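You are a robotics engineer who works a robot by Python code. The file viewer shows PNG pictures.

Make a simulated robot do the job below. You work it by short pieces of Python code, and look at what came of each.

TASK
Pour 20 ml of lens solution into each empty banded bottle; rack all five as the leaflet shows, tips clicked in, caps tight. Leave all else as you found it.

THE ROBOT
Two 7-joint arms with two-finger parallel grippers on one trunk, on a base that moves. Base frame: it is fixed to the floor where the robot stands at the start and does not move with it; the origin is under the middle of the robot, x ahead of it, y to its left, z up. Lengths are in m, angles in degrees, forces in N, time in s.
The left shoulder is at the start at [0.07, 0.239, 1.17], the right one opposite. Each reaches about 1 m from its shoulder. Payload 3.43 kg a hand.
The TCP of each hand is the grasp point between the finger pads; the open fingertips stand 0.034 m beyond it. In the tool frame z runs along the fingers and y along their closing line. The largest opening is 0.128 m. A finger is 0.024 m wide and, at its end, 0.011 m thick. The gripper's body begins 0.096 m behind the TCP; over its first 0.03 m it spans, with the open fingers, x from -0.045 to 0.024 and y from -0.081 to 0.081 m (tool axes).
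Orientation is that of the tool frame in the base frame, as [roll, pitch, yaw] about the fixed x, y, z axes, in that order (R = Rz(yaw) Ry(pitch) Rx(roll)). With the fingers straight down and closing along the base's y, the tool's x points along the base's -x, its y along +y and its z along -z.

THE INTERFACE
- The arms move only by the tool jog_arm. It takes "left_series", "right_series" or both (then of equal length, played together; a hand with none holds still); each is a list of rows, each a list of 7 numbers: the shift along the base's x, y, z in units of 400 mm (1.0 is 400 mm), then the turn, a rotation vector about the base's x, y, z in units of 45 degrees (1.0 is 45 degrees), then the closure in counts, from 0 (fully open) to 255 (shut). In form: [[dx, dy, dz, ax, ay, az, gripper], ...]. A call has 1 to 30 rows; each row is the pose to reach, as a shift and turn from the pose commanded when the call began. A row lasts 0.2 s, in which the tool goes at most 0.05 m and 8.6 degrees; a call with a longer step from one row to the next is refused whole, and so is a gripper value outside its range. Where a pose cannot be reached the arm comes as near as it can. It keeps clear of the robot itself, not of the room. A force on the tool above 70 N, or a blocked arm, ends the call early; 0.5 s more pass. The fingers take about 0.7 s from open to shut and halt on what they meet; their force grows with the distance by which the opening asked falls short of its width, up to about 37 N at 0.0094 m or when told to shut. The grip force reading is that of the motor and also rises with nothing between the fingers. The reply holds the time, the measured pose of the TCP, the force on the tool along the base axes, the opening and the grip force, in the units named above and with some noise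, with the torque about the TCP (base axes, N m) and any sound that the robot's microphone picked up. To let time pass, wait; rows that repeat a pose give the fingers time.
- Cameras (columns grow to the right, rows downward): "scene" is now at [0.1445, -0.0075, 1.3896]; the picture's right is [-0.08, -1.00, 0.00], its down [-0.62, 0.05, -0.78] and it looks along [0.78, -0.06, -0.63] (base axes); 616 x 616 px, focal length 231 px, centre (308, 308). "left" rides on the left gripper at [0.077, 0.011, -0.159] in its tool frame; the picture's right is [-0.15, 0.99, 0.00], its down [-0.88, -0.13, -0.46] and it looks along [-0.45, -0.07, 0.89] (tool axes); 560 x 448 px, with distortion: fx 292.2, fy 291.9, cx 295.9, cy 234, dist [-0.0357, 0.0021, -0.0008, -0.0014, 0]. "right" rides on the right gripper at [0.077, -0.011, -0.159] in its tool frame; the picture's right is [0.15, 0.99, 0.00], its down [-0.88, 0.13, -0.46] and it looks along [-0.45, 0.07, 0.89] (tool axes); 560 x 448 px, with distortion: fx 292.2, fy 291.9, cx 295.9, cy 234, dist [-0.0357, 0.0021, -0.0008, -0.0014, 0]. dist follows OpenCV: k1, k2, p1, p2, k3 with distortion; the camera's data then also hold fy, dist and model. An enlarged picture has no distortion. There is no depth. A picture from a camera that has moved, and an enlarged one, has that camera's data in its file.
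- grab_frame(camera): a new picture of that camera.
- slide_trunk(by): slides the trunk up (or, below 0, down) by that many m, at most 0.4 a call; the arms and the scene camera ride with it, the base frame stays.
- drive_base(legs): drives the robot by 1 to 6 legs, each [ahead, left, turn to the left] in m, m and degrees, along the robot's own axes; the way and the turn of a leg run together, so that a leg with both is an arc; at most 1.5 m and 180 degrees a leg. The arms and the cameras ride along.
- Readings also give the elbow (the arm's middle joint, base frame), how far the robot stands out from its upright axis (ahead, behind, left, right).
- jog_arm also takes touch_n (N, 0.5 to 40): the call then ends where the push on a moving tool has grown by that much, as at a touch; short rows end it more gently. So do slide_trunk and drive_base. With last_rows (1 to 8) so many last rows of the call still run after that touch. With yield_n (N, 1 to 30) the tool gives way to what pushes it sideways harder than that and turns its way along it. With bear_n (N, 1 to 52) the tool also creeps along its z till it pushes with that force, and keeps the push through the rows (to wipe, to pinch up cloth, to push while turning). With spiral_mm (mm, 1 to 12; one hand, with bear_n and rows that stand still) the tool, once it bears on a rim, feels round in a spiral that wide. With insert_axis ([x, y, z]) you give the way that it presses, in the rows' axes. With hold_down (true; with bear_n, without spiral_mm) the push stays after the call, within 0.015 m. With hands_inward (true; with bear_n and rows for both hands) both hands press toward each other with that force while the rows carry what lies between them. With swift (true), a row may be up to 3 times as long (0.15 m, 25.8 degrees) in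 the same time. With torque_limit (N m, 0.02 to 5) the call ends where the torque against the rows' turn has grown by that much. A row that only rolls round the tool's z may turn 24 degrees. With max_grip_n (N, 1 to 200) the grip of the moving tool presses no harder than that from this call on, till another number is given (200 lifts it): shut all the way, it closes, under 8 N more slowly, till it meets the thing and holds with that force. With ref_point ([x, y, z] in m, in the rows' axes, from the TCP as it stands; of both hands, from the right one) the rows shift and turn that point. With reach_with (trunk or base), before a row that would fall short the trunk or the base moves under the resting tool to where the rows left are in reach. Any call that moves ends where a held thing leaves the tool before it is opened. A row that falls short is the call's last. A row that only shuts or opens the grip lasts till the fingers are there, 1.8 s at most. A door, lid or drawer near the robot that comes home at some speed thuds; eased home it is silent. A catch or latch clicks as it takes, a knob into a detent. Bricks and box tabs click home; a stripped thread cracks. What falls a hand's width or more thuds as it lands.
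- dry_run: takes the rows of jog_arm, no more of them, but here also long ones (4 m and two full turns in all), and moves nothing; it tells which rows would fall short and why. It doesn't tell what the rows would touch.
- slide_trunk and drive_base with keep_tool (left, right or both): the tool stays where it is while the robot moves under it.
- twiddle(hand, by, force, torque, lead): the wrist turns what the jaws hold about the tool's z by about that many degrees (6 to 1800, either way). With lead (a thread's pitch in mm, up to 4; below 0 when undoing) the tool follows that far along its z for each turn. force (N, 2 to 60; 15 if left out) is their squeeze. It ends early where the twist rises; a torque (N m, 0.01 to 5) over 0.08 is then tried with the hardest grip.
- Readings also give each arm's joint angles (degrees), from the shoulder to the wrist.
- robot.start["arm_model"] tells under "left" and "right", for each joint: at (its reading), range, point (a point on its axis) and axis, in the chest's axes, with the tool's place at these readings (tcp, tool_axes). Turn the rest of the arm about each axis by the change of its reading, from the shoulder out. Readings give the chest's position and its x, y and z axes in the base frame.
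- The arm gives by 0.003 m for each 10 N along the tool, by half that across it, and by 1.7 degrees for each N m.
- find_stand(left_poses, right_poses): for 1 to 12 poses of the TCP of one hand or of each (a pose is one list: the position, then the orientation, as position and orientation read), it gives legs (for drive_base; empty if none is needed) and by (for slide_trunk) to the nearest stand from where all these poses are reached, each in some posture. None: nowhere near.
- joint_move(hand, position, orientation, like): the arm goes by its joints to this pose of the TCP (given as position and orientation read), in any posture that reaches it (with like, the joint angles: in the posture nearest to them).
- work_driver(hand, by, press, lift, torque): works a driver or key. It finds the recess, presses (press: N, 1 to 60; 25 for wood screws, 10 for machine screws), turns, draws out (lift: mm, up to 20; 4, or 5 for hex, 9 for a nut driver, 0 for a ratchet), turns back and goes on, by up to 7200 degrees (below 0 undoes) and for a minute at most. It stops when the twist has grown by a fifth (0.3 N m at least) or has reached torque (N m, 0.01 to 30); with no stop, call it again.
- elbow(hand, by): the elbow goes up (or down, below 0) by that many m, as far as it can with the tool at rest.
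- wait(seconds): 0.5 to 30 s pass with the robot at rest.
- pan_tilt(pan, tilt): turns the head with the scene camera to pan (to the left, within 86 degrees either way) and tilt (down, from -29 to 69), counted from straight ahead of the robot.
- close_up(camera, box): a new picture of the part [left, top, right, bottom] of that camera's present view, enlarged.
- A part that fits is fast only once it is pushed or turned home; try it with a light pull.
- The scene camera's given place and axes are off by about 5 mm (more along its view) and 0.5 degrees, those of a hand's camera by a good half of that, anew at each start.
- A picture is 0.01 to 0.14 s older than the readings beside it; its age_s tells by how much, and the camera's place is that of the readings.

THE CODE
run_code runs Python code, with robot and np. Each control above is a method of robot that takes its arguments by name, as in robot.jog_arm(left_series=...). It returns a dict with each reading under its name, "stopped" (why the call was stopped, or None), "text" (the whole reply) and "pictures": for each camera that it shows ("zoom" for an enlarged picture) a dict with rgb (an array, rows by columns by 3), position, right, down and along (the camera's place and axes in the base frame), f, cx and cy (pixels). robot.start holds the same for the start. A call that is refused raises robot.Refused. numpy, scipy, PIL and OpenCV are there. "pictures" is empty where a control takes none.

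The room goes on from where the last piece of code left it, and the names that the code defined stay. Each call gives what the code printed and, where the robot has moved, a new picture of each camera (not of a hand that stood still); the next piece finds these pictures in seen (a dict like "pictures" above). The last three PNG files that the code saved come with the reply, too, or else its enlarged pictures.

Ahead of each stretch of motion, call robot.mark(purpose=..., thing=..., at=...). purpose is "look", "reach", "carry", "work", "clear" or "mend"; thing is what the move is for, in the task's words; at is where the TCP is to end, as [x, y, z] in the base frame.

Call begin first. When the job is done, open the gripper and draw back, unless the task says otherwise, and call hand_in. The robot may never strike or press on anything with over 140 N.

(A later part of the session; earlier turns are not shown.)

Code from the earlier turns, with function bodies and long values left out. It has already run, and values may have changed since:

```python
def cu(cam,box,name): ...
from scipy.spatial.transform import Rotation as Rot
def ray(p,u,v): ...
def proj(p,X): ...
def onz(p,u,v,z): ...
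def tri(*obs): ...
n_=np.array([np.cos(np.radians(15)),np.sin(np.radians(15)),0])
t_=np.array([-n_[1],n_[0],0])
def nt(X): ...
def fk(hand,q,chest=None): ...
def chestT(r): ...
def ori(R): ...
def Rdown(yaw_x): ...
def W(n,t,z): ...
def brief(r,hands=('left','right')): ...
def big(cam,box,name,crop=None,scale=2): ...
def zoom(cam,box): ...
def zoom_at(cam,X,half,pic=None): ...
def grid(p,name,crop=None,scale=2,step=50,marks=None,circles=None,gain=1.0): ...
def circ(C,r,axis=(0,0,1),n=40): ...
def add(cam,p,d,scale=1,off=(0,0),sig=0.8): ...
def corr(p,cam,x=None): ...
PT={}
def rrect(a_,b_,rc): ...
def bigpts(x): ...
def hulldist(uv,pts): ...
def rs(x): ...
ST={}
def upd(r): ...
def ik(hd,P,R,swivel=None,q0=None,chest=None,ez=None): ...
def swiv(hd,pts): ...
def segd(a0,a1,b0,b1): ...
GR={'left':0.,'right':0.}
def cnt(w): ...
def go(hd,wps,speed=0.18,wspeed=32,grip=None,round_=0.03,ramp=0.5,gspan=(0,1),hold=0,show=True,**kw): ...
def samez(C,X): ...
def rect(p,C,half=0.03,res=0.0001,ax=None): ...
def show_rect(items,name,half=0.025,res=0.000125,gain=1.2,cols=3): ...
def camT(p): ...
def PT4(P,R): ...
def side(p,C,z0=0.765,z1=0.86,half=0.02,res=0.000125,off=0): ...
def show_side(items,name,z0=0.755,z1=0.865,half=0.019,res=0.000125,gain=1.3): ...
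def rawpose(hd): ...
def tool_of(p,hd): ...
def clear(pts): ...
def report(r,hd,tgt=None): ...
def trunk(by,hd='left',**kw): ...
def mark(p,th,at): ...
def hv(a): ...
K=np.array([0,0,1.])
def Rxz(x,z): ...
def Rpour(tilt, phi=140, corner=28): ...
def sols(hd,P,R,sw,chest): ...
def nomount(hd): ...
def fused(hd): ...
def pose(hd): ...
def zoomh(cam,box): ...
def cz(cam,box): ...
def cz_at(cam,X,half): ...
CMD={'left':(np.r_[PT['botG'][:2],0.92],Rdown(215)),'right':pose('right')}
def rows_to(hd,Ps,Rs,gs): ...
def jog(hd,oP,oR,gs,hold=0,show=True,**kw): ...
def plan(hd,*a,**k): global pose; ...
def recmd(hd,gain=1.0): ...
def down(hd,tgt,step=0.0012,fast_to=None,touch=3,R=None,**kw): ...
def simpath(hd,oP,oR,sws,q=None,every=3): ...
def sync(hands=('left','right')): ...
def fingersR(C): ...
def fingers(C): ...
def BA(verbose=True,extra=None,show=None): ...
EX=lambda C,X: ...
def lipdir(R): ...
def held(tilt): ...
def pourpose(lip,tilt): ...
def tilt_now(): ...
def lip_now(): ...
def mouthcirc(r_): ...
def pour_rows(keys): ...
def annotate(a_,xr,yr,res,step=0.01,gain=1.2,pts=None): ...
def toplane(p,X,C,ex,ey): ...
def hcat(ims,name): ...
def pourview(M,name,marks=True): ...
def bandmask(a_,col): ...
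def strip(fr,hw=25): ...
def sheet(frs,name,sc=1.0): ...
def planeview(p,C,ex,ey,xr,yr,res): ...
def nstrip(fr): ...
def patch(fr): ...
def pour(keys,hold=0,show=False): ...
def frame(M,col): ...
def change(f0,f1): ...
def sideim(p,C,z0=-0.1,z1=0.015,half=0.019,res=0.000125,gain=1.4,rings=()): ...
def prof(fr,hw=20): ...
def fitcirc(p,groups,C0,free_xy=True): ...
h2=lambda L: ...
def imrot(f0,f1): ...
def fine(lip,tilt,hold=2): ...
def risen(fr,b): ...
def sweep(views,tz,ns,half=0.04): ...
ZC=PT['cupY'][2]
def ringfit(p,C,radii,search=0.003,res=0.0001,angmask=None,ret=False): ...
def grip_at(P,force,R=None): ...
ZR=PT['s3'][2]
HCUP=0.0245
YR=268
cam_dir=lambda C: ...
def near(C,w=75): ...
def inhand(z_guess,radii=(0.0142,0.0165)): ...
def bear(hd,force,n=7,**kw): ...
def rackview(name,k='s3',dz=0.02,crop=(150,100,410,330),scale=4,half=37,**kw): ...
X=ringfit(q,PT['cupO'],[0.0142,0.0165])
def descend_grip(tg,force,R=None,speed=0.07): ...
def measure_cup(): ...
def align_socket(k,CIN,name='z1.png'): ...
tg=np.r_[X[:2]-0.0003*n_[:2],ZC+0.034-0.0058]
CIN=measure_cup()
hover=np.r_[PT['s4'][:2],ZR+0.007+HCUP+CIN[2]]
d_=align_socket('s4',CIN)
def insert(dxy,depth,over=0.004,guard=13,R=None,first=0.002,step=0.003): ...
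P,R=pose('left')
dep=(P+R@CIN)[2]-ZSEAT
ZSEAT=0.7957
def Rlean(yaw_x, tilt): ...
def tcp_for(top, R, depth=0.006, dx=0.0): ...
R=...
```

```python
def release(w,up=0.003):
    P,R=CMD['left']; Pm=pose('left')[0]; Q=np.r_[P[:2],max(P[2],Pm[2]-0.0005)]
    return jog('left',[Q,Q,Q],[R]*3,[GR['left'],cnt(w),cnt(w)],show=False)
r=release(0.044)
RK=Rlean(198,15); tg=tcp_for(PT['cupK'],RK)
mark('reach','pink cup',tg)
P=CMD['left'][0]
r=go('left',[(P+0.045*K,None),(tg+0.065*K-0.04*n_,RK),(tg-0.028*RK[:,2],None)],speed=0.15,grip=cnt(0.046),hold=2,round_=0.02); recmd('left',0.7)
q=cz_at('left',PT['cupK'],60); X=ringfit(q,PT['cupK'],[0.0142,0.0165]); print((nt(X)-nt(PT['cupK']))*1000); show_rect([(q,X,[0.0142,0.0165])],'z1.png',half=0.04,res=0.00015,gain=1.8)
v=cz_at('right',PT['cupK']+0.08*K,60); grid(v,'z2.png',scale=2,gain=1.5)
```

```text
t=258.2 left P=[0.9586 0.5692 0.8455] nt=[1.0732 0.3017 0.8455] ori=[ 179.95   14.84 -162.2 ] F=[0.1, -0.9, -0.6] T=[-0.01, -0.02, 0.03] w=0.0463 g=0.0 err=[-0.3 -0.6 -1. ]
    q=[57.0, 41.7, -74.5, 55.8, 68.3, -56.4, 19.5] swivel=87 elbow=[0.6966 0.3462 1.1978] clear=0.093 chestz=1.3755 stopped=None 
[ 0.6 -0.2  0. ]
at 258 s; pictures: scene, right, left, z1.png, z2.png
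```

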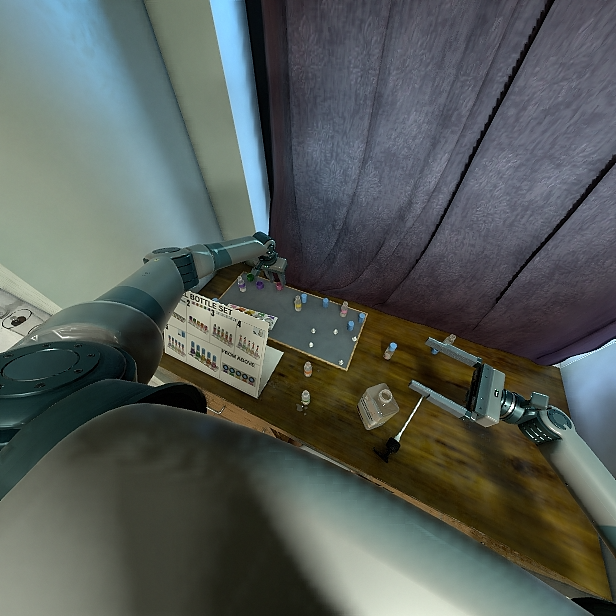

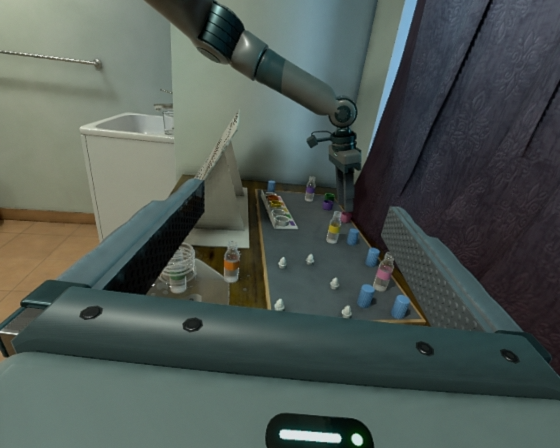

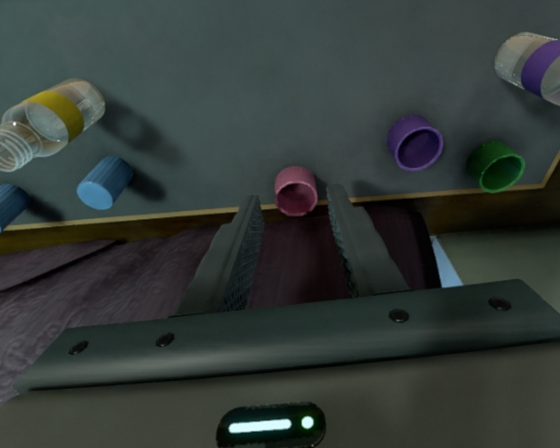

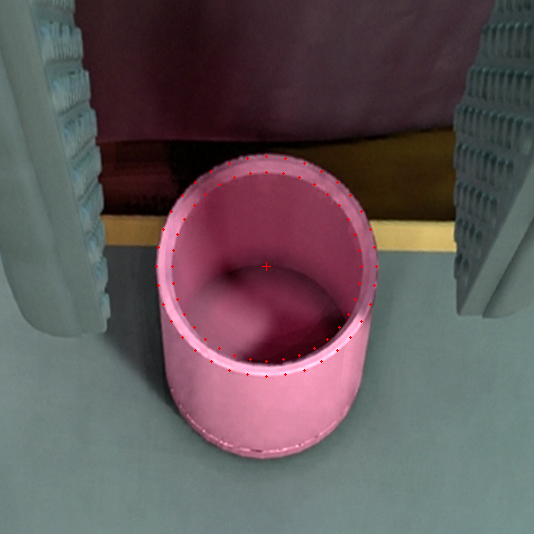

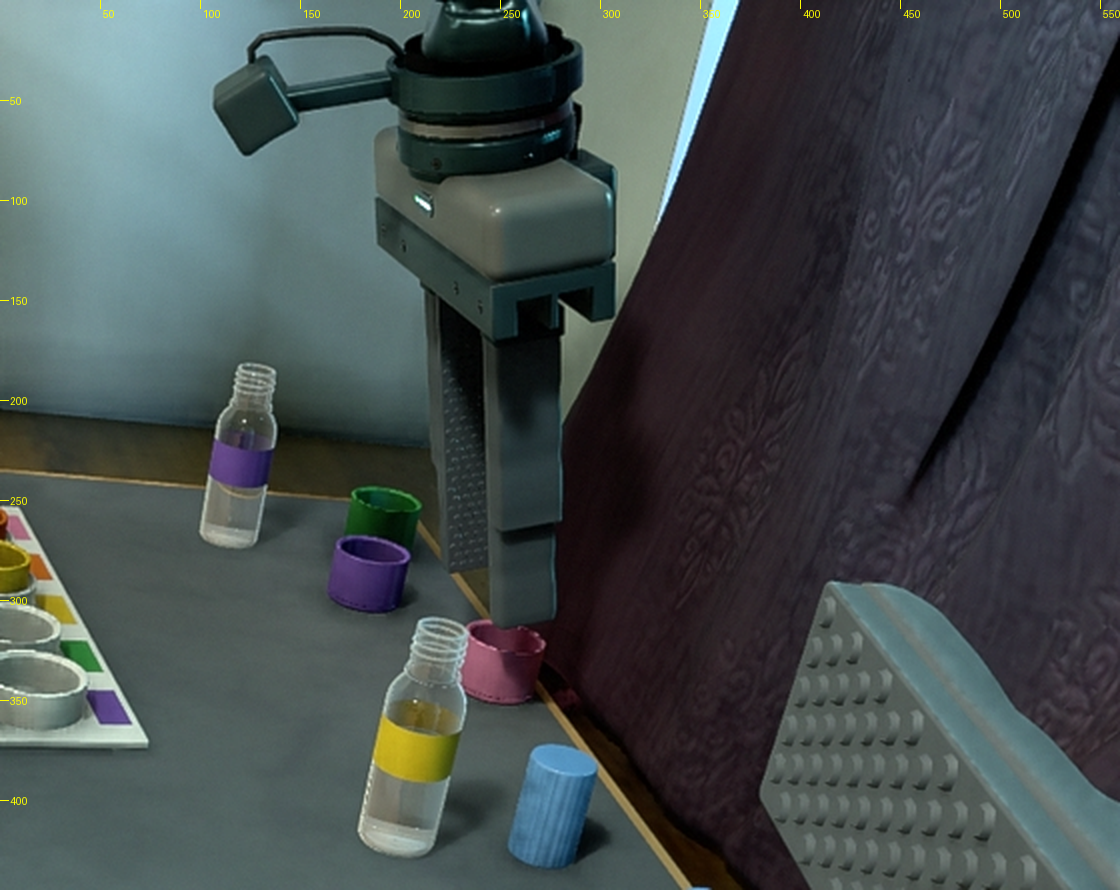

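```python
def cup_to_socket(X,Rp,k,tilt,name,via=None):
    global CIN,RPL
    tg=tcp_for(X,Rp,0.006,0.002)
    r=descend_grip(tg,25,R=Rp); recmd('left',0.5)
    P,R=pose('left'); q=cz('left',[200,120,390,272]); Xc=ringfit(q,X,[0.0142,0.0165],search=0.004); CIN=R.T@(Xc-P); print('cup top in tool',CIN*1000)
    RPL=Rlean(288,tilt); hover=np.r_[PT[k][:2],ZR+0.007+HCUP]-RPL@CIN
    mark('carry',name,hover-0.0215*K); P=CMD['left'][0]
    r=go('left',[(P+0.03*K-0.008*n_,Rp)]+(via or [])+[(hover+0.03*K,RPL),(hover,None)],speed=0.16,hold=2,round_=0.015); recmd('left',0.7)
    return align_socket(k,CIN)
d_=cup_to_socket(X,RK,'s5',15,'pink cup, to the pink socket',via=[(W(0.98,0.33,0.88),None)])
```

```text
t=261.3 left P=[0.9687 0.5743 0.8208] nt=[1.0843 0.304  0.8208] ori=[ 179.81   15.15 -162.24] F=[-0.2, -1.0, 1.2] T=[-0.03, -0.02, -0.01] w=0.0324 g=21.0 err=[0.5 1.7 0.8]
    q=[57.1, 38.0, -76.3, 47.8, 70.9, -52.7, 15.4] swivel=88 elbow=[0.7099 0.3224 1.1878] clear=0.083 chestz=1.3747 stopped=None 
cup top in tool [ 1.1564 -0.2305 28.8957]
t=265.6 left P=[0.7311 0.6411 0.8458] nt=[0.8721 0.43   0.8458] ori=[-179.86   15.03  -72.06] F=[0.2, -0.6, -0.1] T=[-0.01, -0.02, -0.02] w=0.0324 g=21.9 err=[-1.1 -0.9 -0.5]
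    q=[44.1, 61.6, -69.8, 82.0, 57.2, -73.1, 119.0] swivel=96 elbow=[0.5752 0.4488 1.218 ] clear=0.056 chestz=1.3756 stopped=None 
s5 socket vs map [-0.1  0.7  0. ] cup in tool [ 1.6437 -0.305  28.7651] socket-cup [  1.    1.7 -31. ]
at 266 s; pictures: scene, left, z1.png
```

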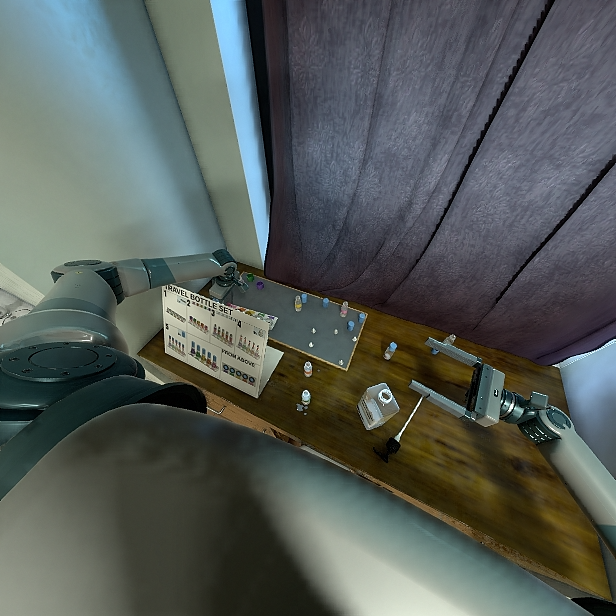

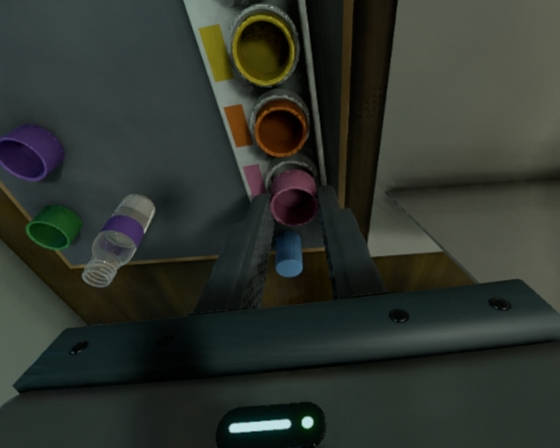

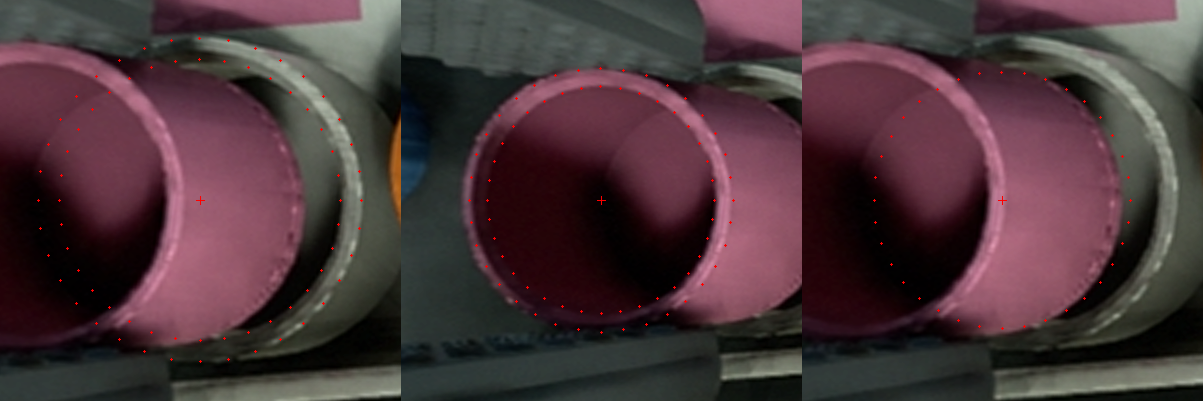

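```python
import inspect
print(nt(d_))
dd=align_socket('s5',CIN)
rackview('z2.png','s4')
```

```text
[ 0.001   0.0017 -0.031 ]
s5 socket vs map [-0.1  0.7  0. ] cup in tool [ 1.6437 -0.305  28.7651] socket-cup [  1.    1.7 -31. ]
at 266 s; pictures: z1.png, z2.png
```

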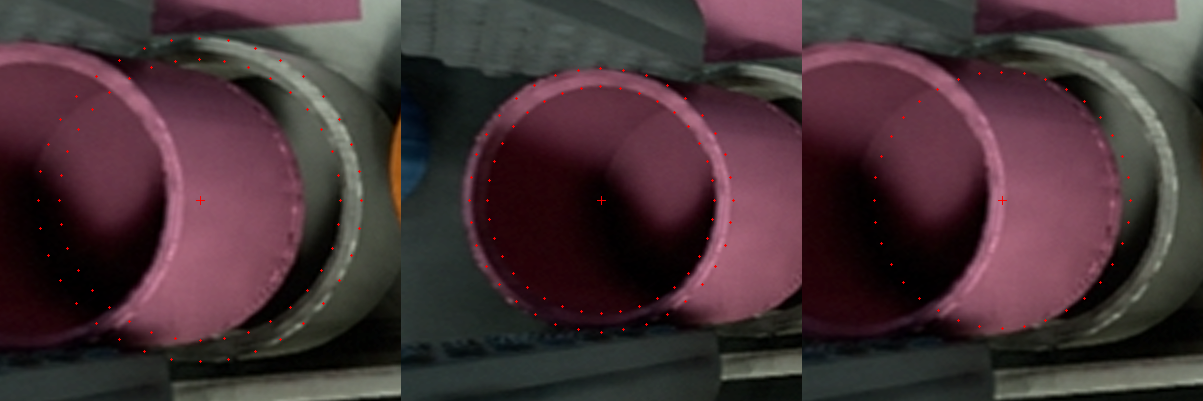

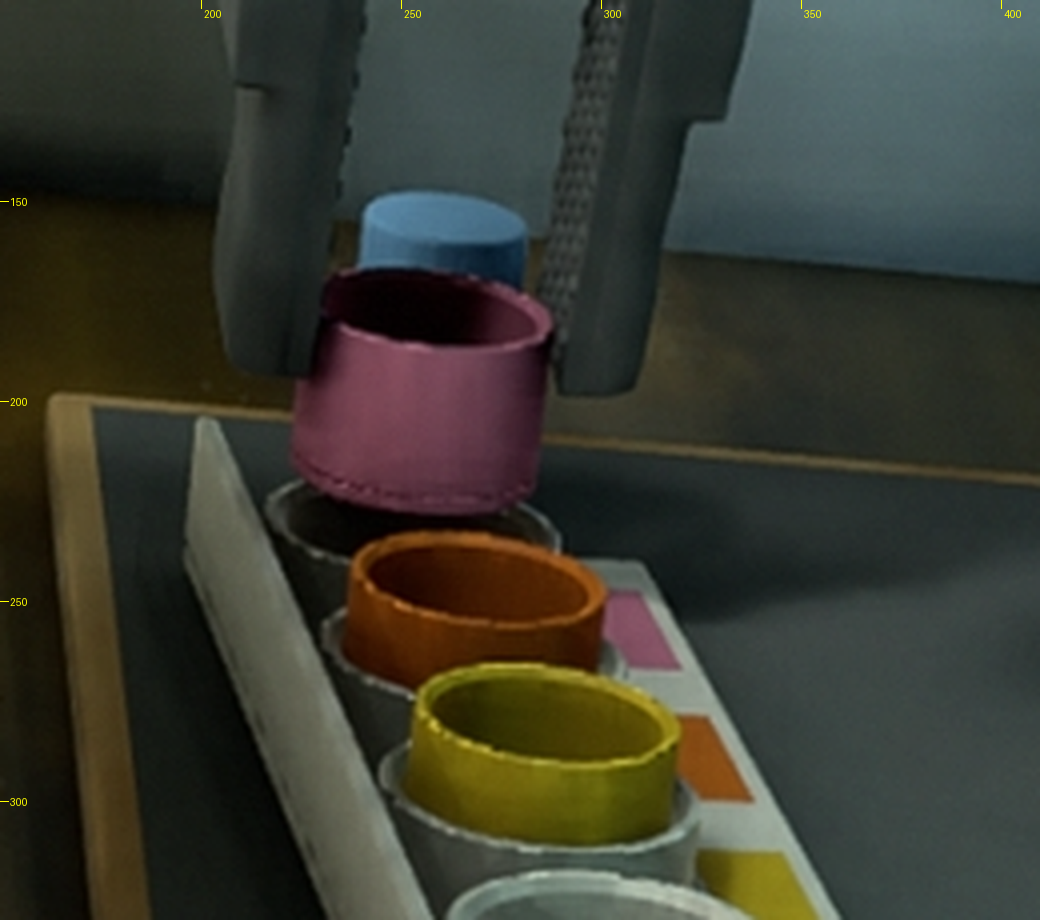

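```python
dcor=0.001*n_+0.0011*t_
mark('carry','pink cup',CMD['left'][0]+dcor-0.0178*K)
r=insert(dcor,0.0178,over=0.0,guard=6,R=RPL)
rackview('z2.png','s4')
q=cz('left',[170,60,420,260]); grid(q,'z1.png',scale=1.5,gain=1.4)
```

```text
t=267.6 left P=[0.7324 0.6425 0.8286] nt=[0.8737 0.4311 0.8286] ori=[-179.95   14.99  -72.09] F=[-0.1, 0.6, 0.1] T=[-0.06, 0.05, -0.01] w=0.0324 g=21.4 err=[ 0.3 -0.1  0.4]
    q=[43.2, 60.1, -69.9, 79.1, 56.8, -71.4, 118.0] swivel=96 elbow=[0.5792 0.4424 1.2086] clear=0.044 chestz=1.3756 stopped=None 
   went down 17.2 of 17.8
at 268 s; pictures: scene, left, z2.png, z1.png
```

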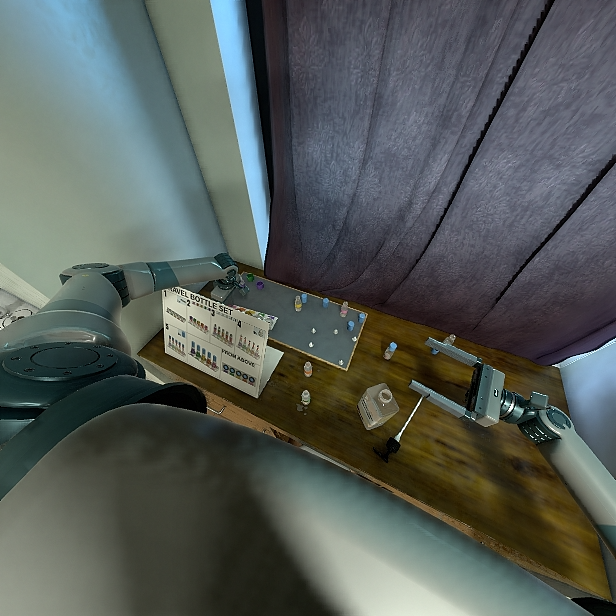

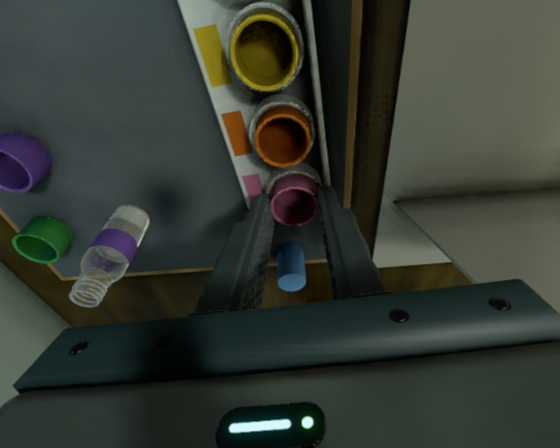

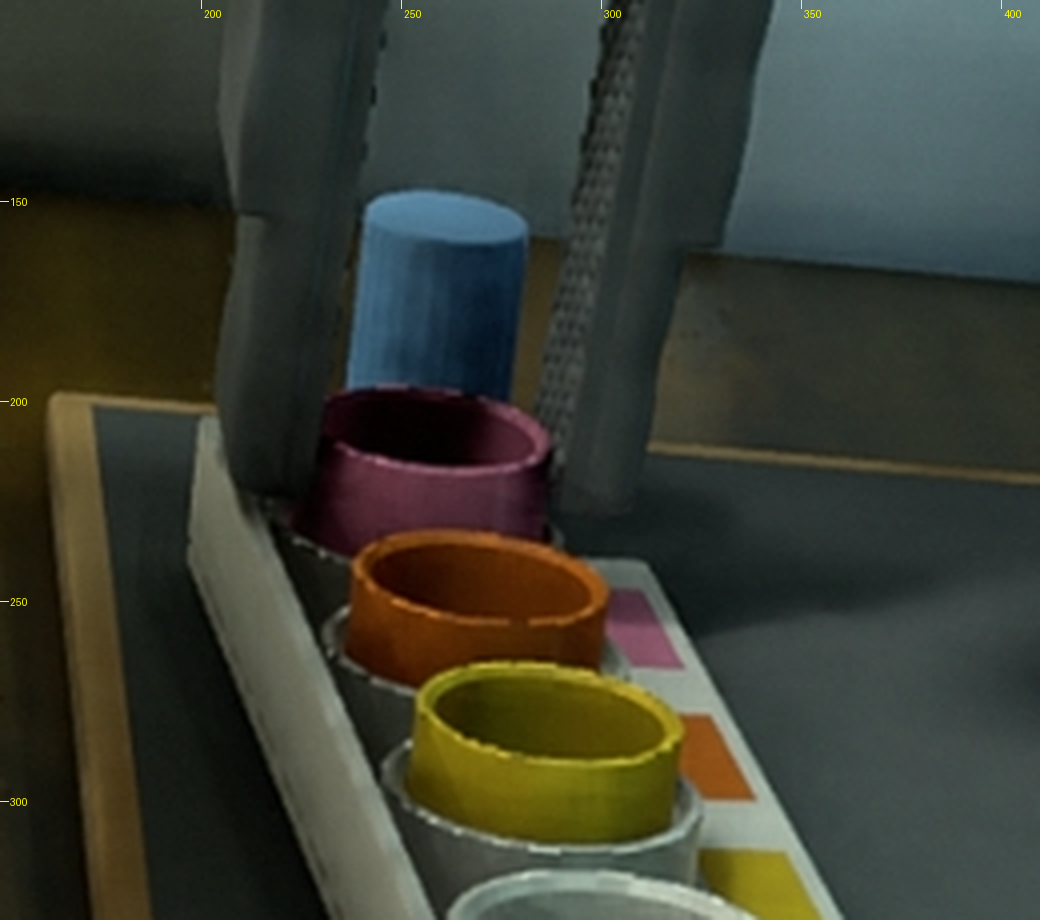

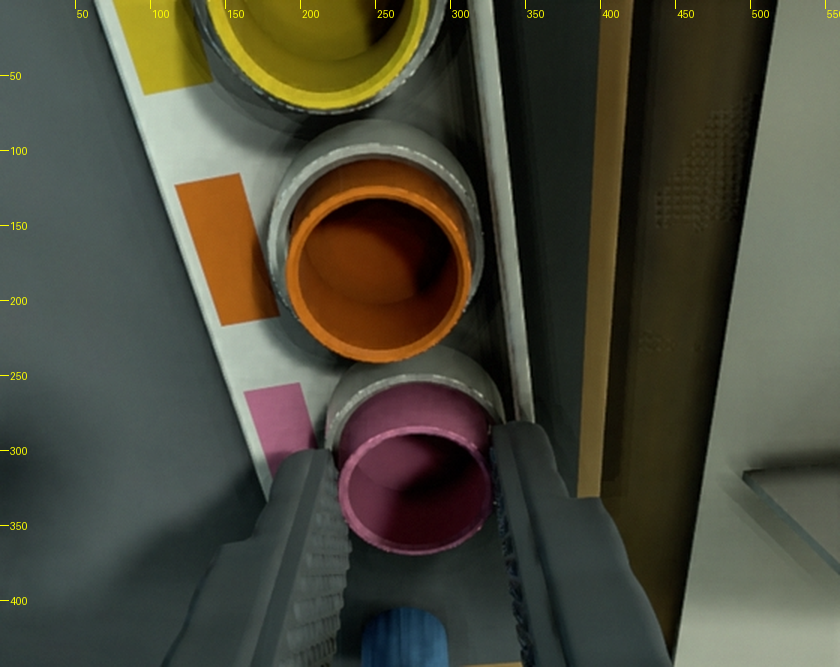

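```python
P=CMD['left'][0]
mark('clear','pink cup',P+0.03*K)
release(0.042)
Rp=Rlean(218,15); X=np.r_[PT['cupP'][:2],ZC]; tg=tcp_for(X,Rp,0.006,0.002); hov=tg-0.028*Rp[:,2]
print(nt(X),nt(hov),ik('left',tg,Rp,96)[:2])
mark('reach','purple cup',tg)
P=CMD['left'][0]
r=go('left',[(P-0.035*RPL[:,2],RPL),(W(0.95,0.385,0.885),None),(hov-0.02*Rp[:,2],Rp),(hov,Rp)],speed=0.16,wspeed=36,grip=cnt(0.05),gspan=(0.3,0.8),hold=2,round_=0.02); recmd('left',0.7)
q=cz('left',[190,100,400,272]); Xp=ringfit(q,X,[0.0142,0.0165],search=0.006); print((nt(Xp)-nt(X))*1000)
show_rect([(q,Xp,[0.0142,0.0165])],'z1.png',gain=1.5)
rackview('z2.png','s4')
```

```text
[1.0578 0.392  0.7926] [1.0448 0.3865 0.847 ] (array([ 58.0156,  42.5486, -82.2723,  45.1681,  74.5109, -50.4337,  31.0936]), np.float64(0.0013176718468988547))
t=272.1 left P=[0.9102 0.6443 0.8476] nt=[1.046  0.3868 0.8476] ori=[-180.     14.91 -142.08] F=[0.1, -0.3, 0.0] T=[-0.01, 0.01, -0.02] w=0.0505 g=0.1 err=[1.1 0.6 0.6]
    q=[55.4, 46.7, -73.3, 54.9, 66.8, -56.6, 35.1] swivel=89 elbow=[0.6714 0.3766 1.2055] clear=0.09 chestz=1.3771 stopped=None 
[ 0.5 -0.5  0. ]
at 272 s; pictures: scene, left, z1.png, z2.png
```

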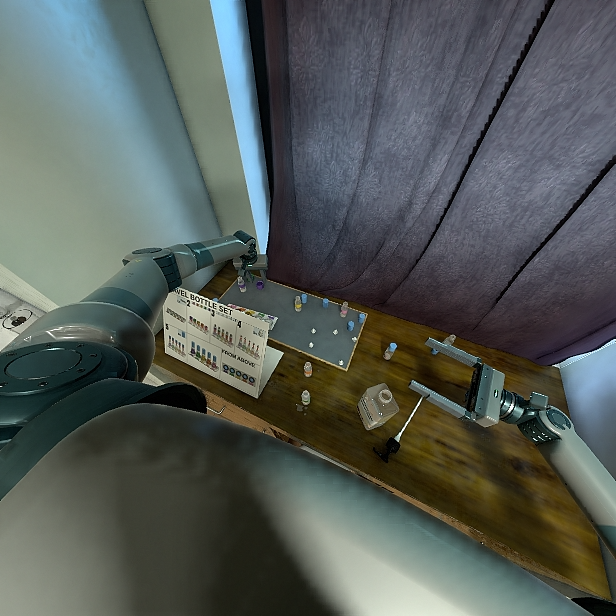

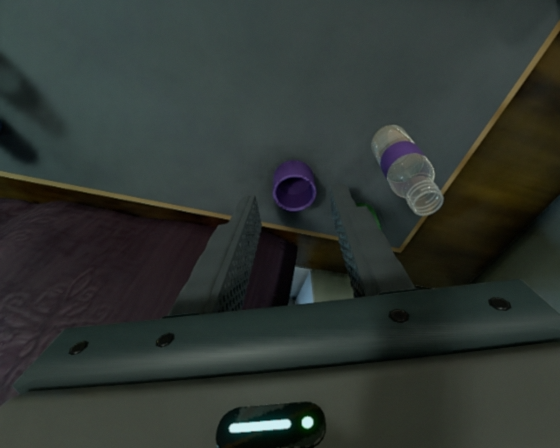

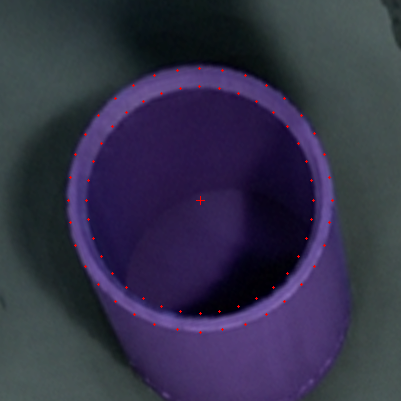

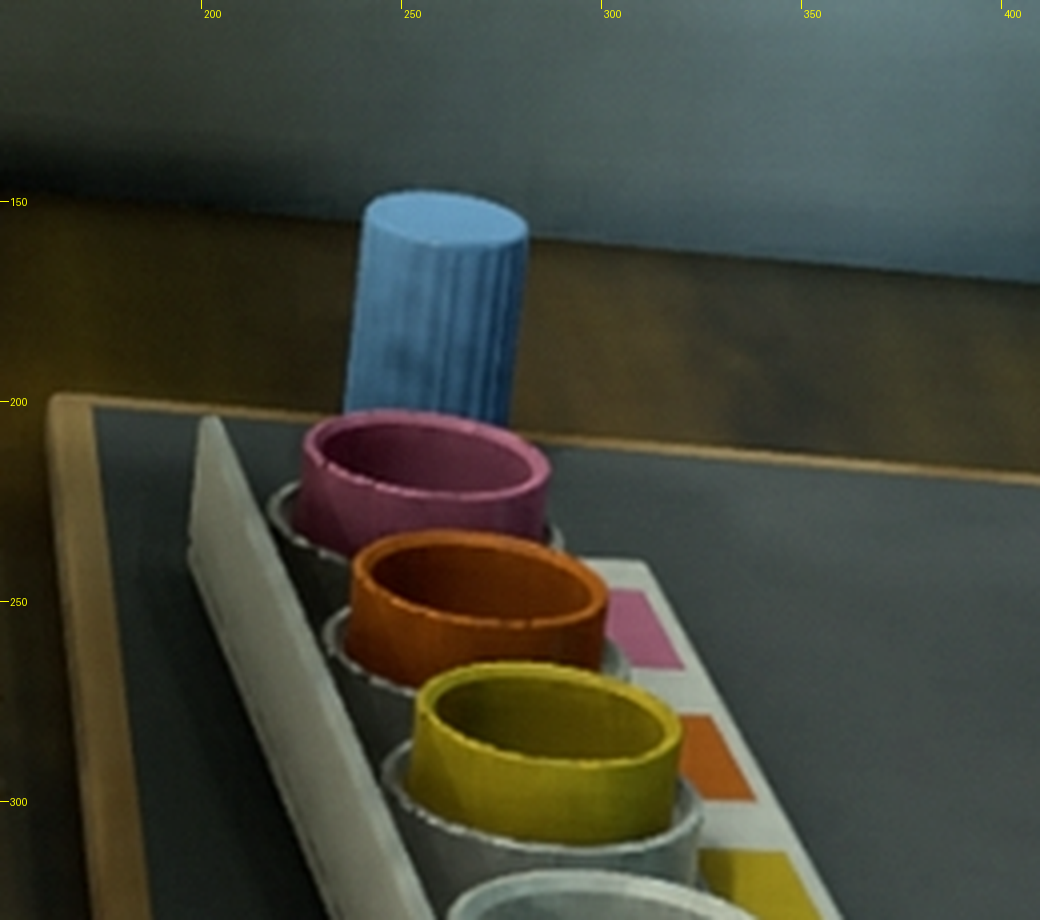

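```python
qb=cz_at('left',np.r_[PT['botP'][:2],0.83],70); Xb=ringfit(qb,np.r_[PT['botP'][:2],0.851],[0.007,0.0084],search=0.004); print('botP',nt(Xb),nt(PT['botP']))
show_rect([(qb,Xb,[0.007,0.0084])],'z3.png',half=0.02,gain=1.4); OBS_P=[qb]
d_=cup_to_socket(Xp,Rp,'s1',15,'purple cup')
rackview('z2.png','s2')
```

```text
botP [1.0091 0.4545 0.851 ] [1.0077 0.4544 0.851 ]
t=274.5 left P=[0.9145 0.6482 0.8194] nt=[1.0511 0.3894 0.8194] ori=[-179.95   14.91 -141.72] F=[-0.2, 0.2, 2.5] T=[0.03, 0.02, -0.02] w=0.0323 g=21.8 err=[-0.9  0.4 -0.6]
    q=[54.3, 42.8, -72.4, 46.9, 67.7, -53.9, 31.0] swivel=88 elbow=[0.6832 0.3543 1.1899] clear=0.075 chestz=1.3771 stopped=None 
cup top in tool [ 0.8676 -0.2741 27.4667]
t=278.2 left P=[0.7962 0.4697 0.8463] nt=[0.8907 0.2476 0.8463] ori=[179.79  14.91 -71.94] F=[-0.3, 0.0, -0.3] T=[-0.01, 0.02, -0.02] w=0.0323 g=21.4 err=[1.2 0.1 1.4]
    q=[46.2, 48.6, -71.0, 92.0, 51.0, -87.1, 137.5] swivel=84 elbow=[0.6349 0.3868 1.1723] clear=0.054 chestz=1.3761 stopped=None 
s1 socket vs map [-1.5 -0.3  0. ] cup in tool [ 1.0554 -0.1633 27.4171] socket-cup [ -2.5   0.2 -33. ]
at 278 s; pictures: scene, right, left, z3.png, z1.png, z2.png
```

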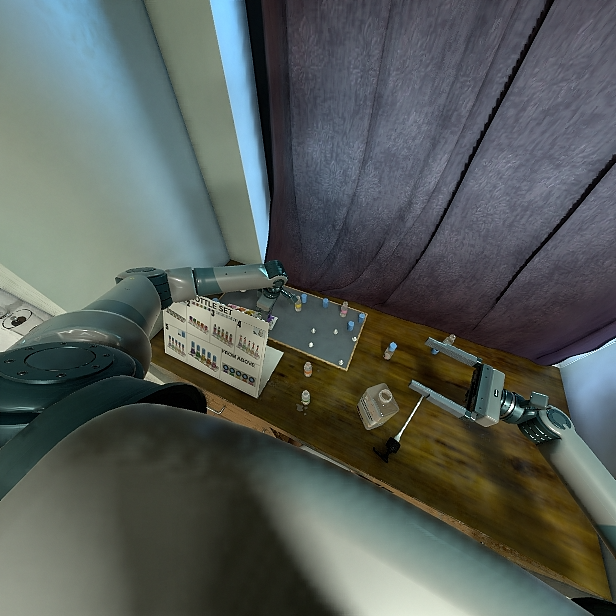

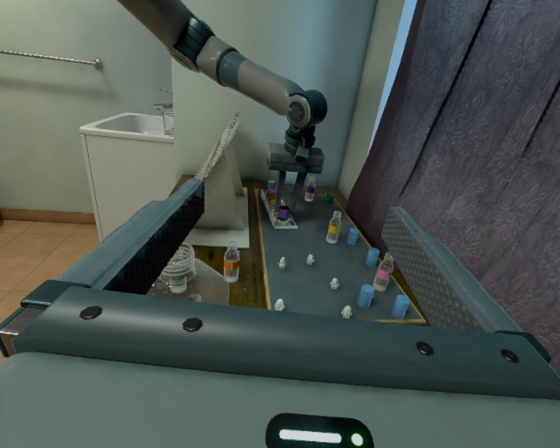

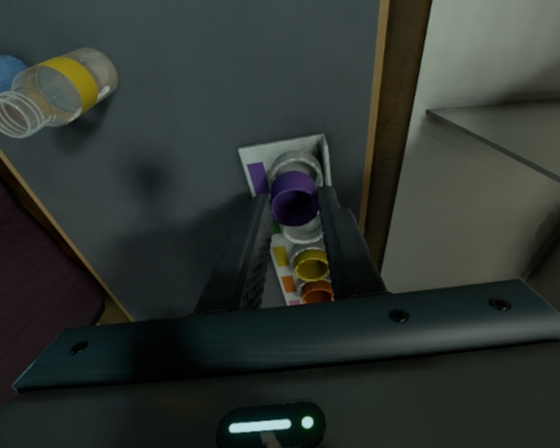

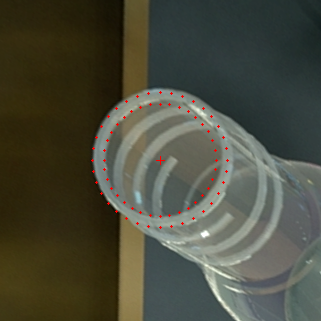

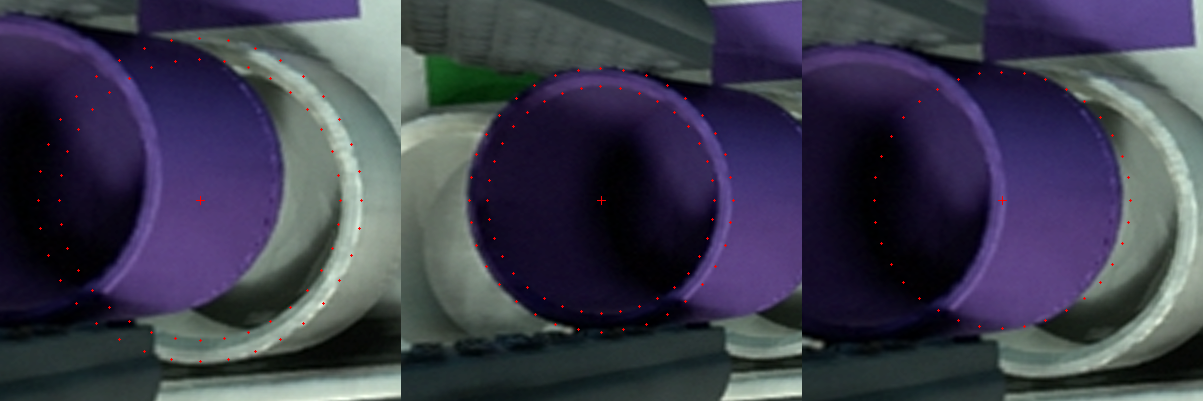

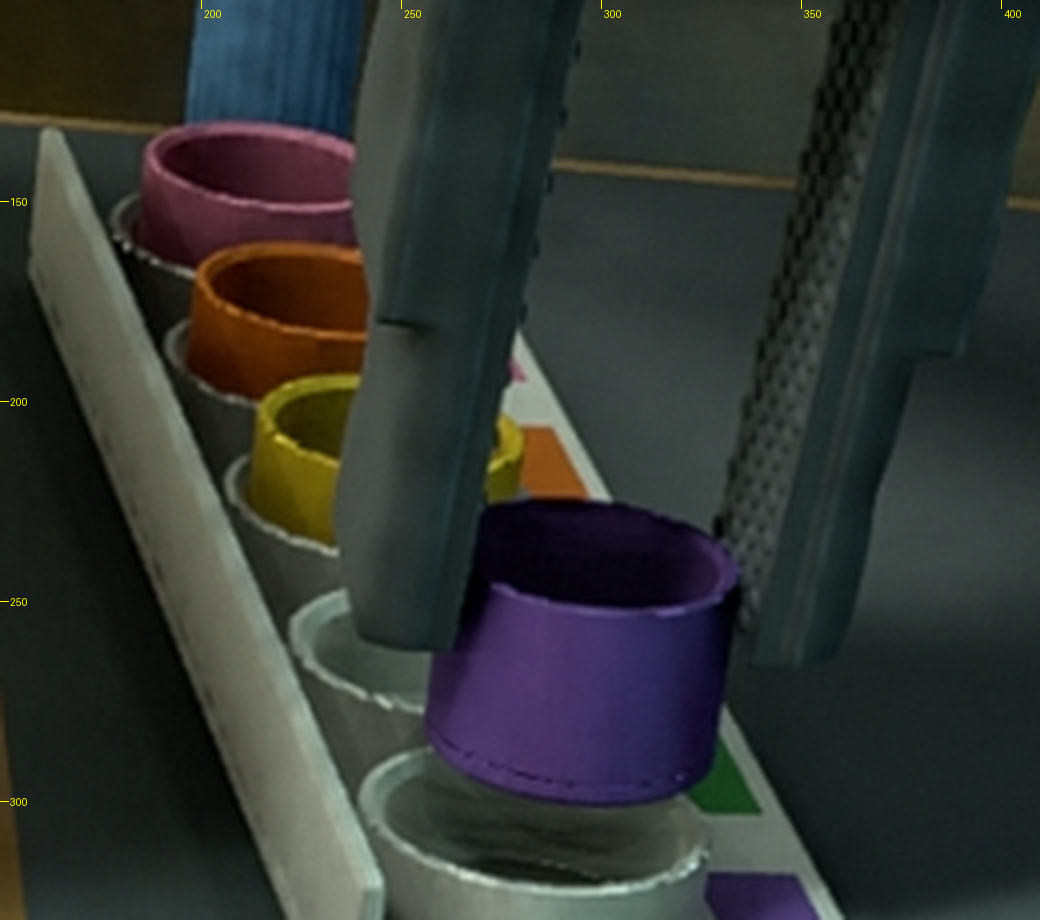

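```python
dcor=-0.0025*n_-0.0004*t_
mark('carry','purple cup',CMD['left'][0]+dcor-0.0192*K)
r=insert(dcor,0.0192,over=0.0,guard=6,R=RPL)
rackview('z3.png','s2')
Rp=Rlean(222,25); X=np.r_[PT['cupG'][:2],ZC]; tg=tcp_for(X,Rp,0.006,0.002); hov=tg-0.028*Rp[:,2]
print(nt(X),nt(hov),ik('left',tg,Rp,90)[:2],ik('left',hov,Rp,90)[:2])
# finger clearance to the purple bottle
def fingerpts(P,R,w):
    pts=[]
    for z in np.linspace(0.034,-0.096,27):
        th=0.011+ (0.034-z)/0.13*0.02
        for s in(-1,1):
            for x in np.linspace(-0.012,0.012,5):
                for y in np.linspace(w/2,w/2+th,3): pts.append(P+R@np.array([x,s*y,z]))
    for x in np.linspace(-0.045,0.024,6):
        for y in np.linspace(-0.081,0.081,12): pts.append(P+R@np.array([x,y,-0.096]))
    return np.array(pts)
def cylclear(pts,C,r,ztop):
    dr=np.linalg.norm(pts[:,:2]-np.array(C)[:2],axis=1)-r; dz=pts[:,2]-ztop
    return float(np.where(dz>0,np.hypot(dr.clip(0),dz),dr).min())
for P_ in (tg,hov,hov-0.02*Rp[:,2]): print(cylclear(fingerpts(P_,Rp,0.05),PT['botP'],0.0137,0.851))
```

```text
t=280.2 left P=[0.7919 0.4678 0.826 ] nt=[0.886  0.2469 0.826 ] ori=[-179.82   15.08  -71.91] F=[-1.1, 1.8, 3.0] T=[0.02, 0.05, 0.0] w=0.0322 g=21.6 err=[-1.6 -0.8 -0.6]
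    q=[44.6, 47.8, -71.3, 90.8, 49.2, -85.3, 137.8] swivel=84 elbow=[0.6317 0.3827 1.1629] clear=0.038 chestz=1.3761 stopped=None 
   went down 20.3 of 19.2
[1.084  0.4608 0.7926] [1.0623 0.4497 0.8436] (array([ 53.8725,  41.2097, -72.4179,  35.9367,  66.9242, -41.5678,  28.5532]), np.float64(0.002078041681803092)) (array([ 53.297 ,  46.6275, -71.5893,  47.9942,  61.6062, -45.6334,  36.6271]), np.float64(0.0014177200977563453))
0.015038337082647157
0.01484743295059149
0.01484743295059144
at 280 s; pictures: scene, left, z3.png
```

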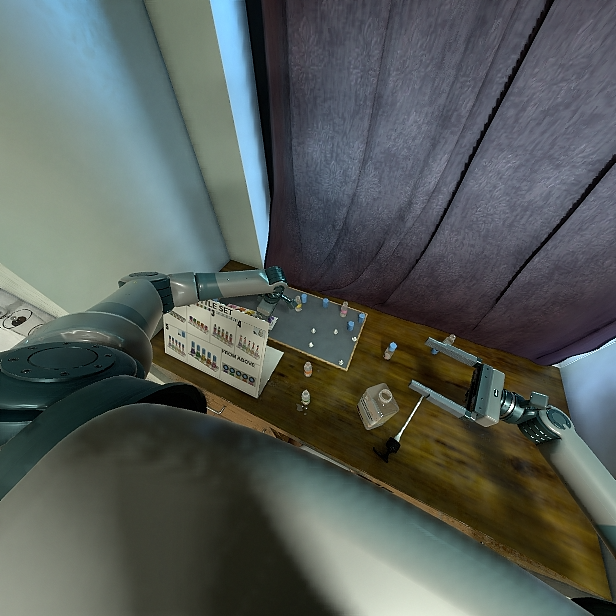

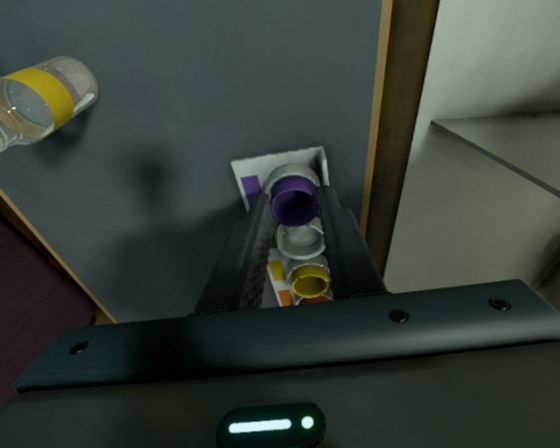

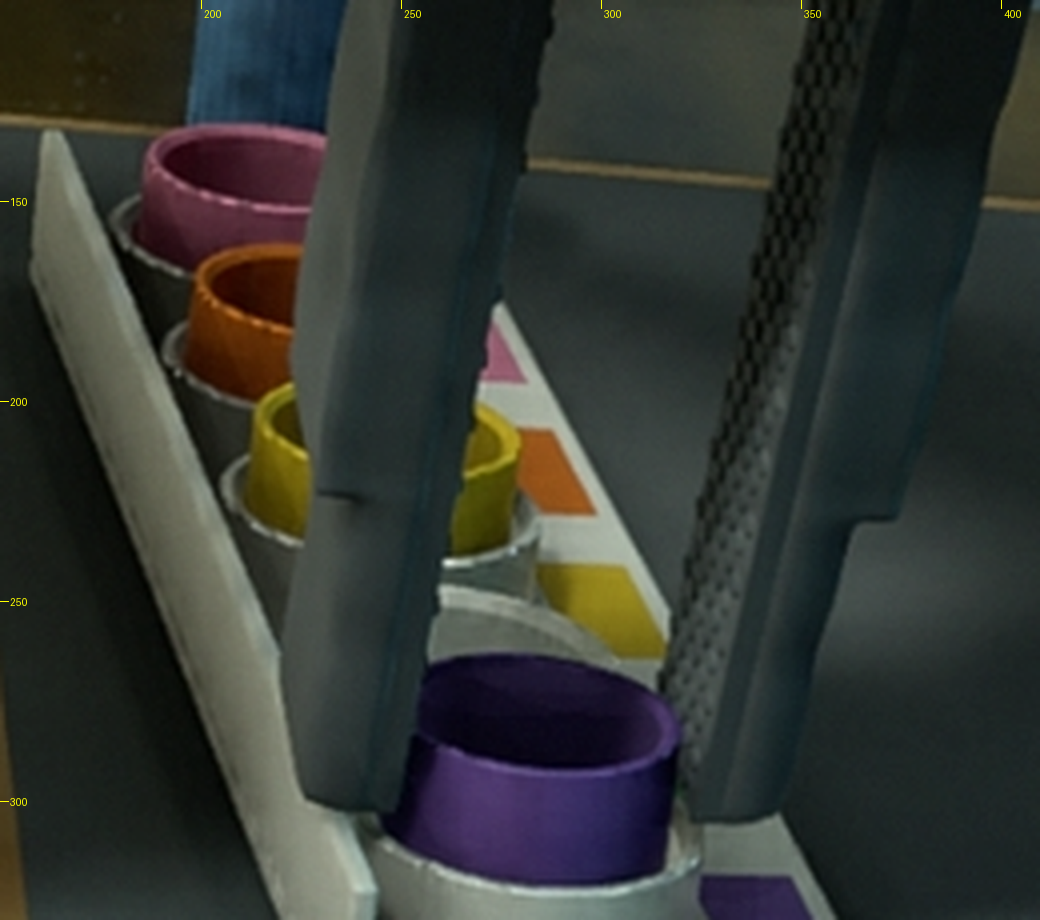

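```python
P,R=CMD['left']; Q=P+0.0015*K
mark('clear','purple cup',P+0.03*K)
jog('left',[Q,Q,Q],[R]*3,[GR['left'],cnt(0.042),cnt(0.042)],show=False)
PT['botP']=np.r_[(Xb-0.0005*n_)[:2],0.851]
wps=[(Q-0.035*RPL[:,2],RPL),(W(1.00,0.345,0.885),None),(W(1.05,0.42,0.885),Rp),(hov,Rp)]
oP,oR,gs=plan('left',wps,speed=0.17,wspeed=36,grip=cnt(0.05),gspan=(0.3,0.8),round_=0.02)
cl=[cylclear(fingerpts(a,b,0.05),PT['botP'],0.0137,0.851) for a,b in zip(oP,oR)]; print(len(oP),np.round(cl,3))
assert min(cl)>0.011
mark('reach','green cup',tg)
r=jog('left',oP,oR,gs,hold=2); recmd('left',0.7)
q=cz('left',[190,100,400,272]); Xp=ringfit(q,X,[0.0142,0.0165],search=0.006); print((nt(Xp)-nt(X))*1000)
show_rect([(q,Xp,[0.0142,0.0165])],'z1.png',gain=1.5)
rackview('z2.png','s2')
```

```text
15 [0.192 0.195 0.185 0.166 0.148 0.128 0.1   0.073 0.047 0.024 0.013 0.009 0.012 0.014 0.014]
Traceback (most recent call last):
  File "code101", line 8, in <module>
    assert min(cl)>0.011
           ^^^^^^^^^^^^^
AssertionError
at 281 s; pictures: scene, right, left
```

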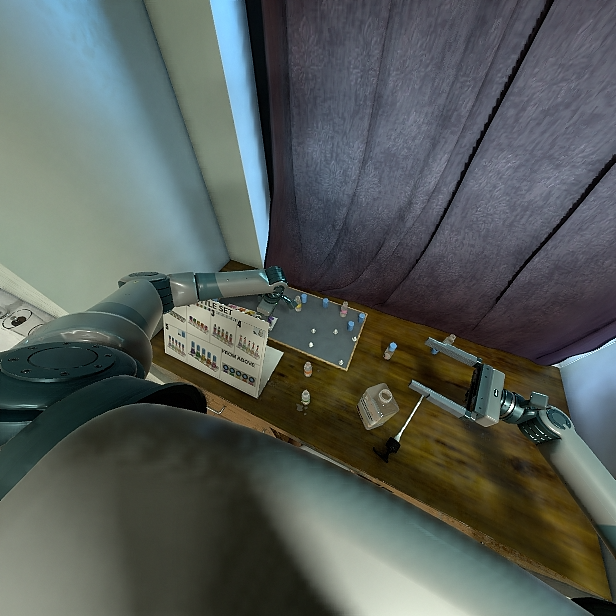

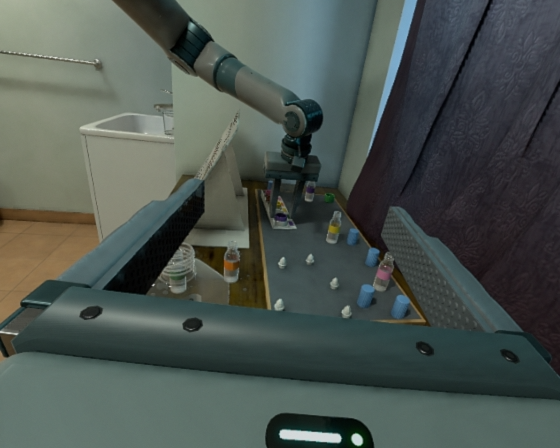

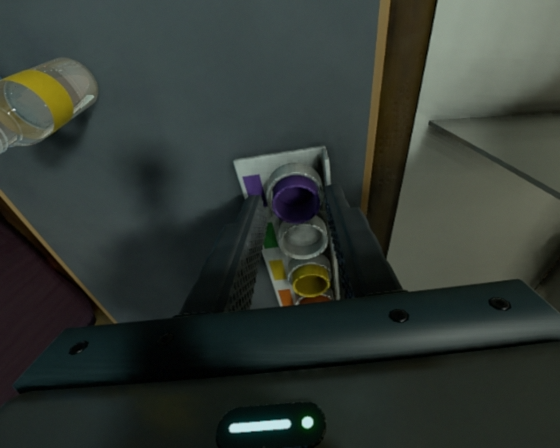

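```python
wps=[(Q-0.035*RPL[:,2],RPL),(W(0.99,0.36,0.905),None),(hov-0.06*Rp[:,2]+0.012*n_,Rp),(hov,Rp)]
oP,oR,gs=plan('left',wps,speed=0.17,wspeed=36,grip=cnt(0.048),gspan=(0.3,0.8),round_=0.02)
cl=[cylclear(fingerpts(a,b,0.048),PT['botP'],0.0137,0.851) for a,b in zip(oP,oR)]; print(len(oP),np.round(cl,3))
assert min(cl)>0.0125
mark('reach','green cup',tg)
r=jog('left',oP,oR,gs,hold=2); recmd('left',0.7)
q=cz('left',[190,100,400,272]); Xp=ringfit(q,X,[0.0142,0.0165],search=0.006); print((nt(Xp)-nt(X))*1000)
show_rect([(q,Xp,[0.0142,0.0165])],'z1.png',gain=1.5)
rackview('z2.png','s2')
```

```text
15 [0.192 0.196 0.183 0.161 0.141 0.12  0.091 0.064 0.039 0.022 0.013 0.02  0.018 0.015 0.014]
t=284.6 left P=[0.9085 0.7083 0.8414] nt=[1.0608 0.449  0.8414] ori=[-179.88   25.1  -137.76] F=[0.0, -0.8, 0.1] T=[-0.01, -0.01, -0.02] w=0.0482 g=0.0 err=[-1.2 -1.1 -2.2]
    q=[54.2, 48.1, -75.0, 50.6, 62.3, -44.6, 39.4] swivel=93 elbow=[0.6621 0.383  1.2012] clear=0.075 chestz=1.375 stopped=None 
[-0.4  0.3  0. ]
at 285 s; pictures: scene, right, left, z1.png, z2.png
```

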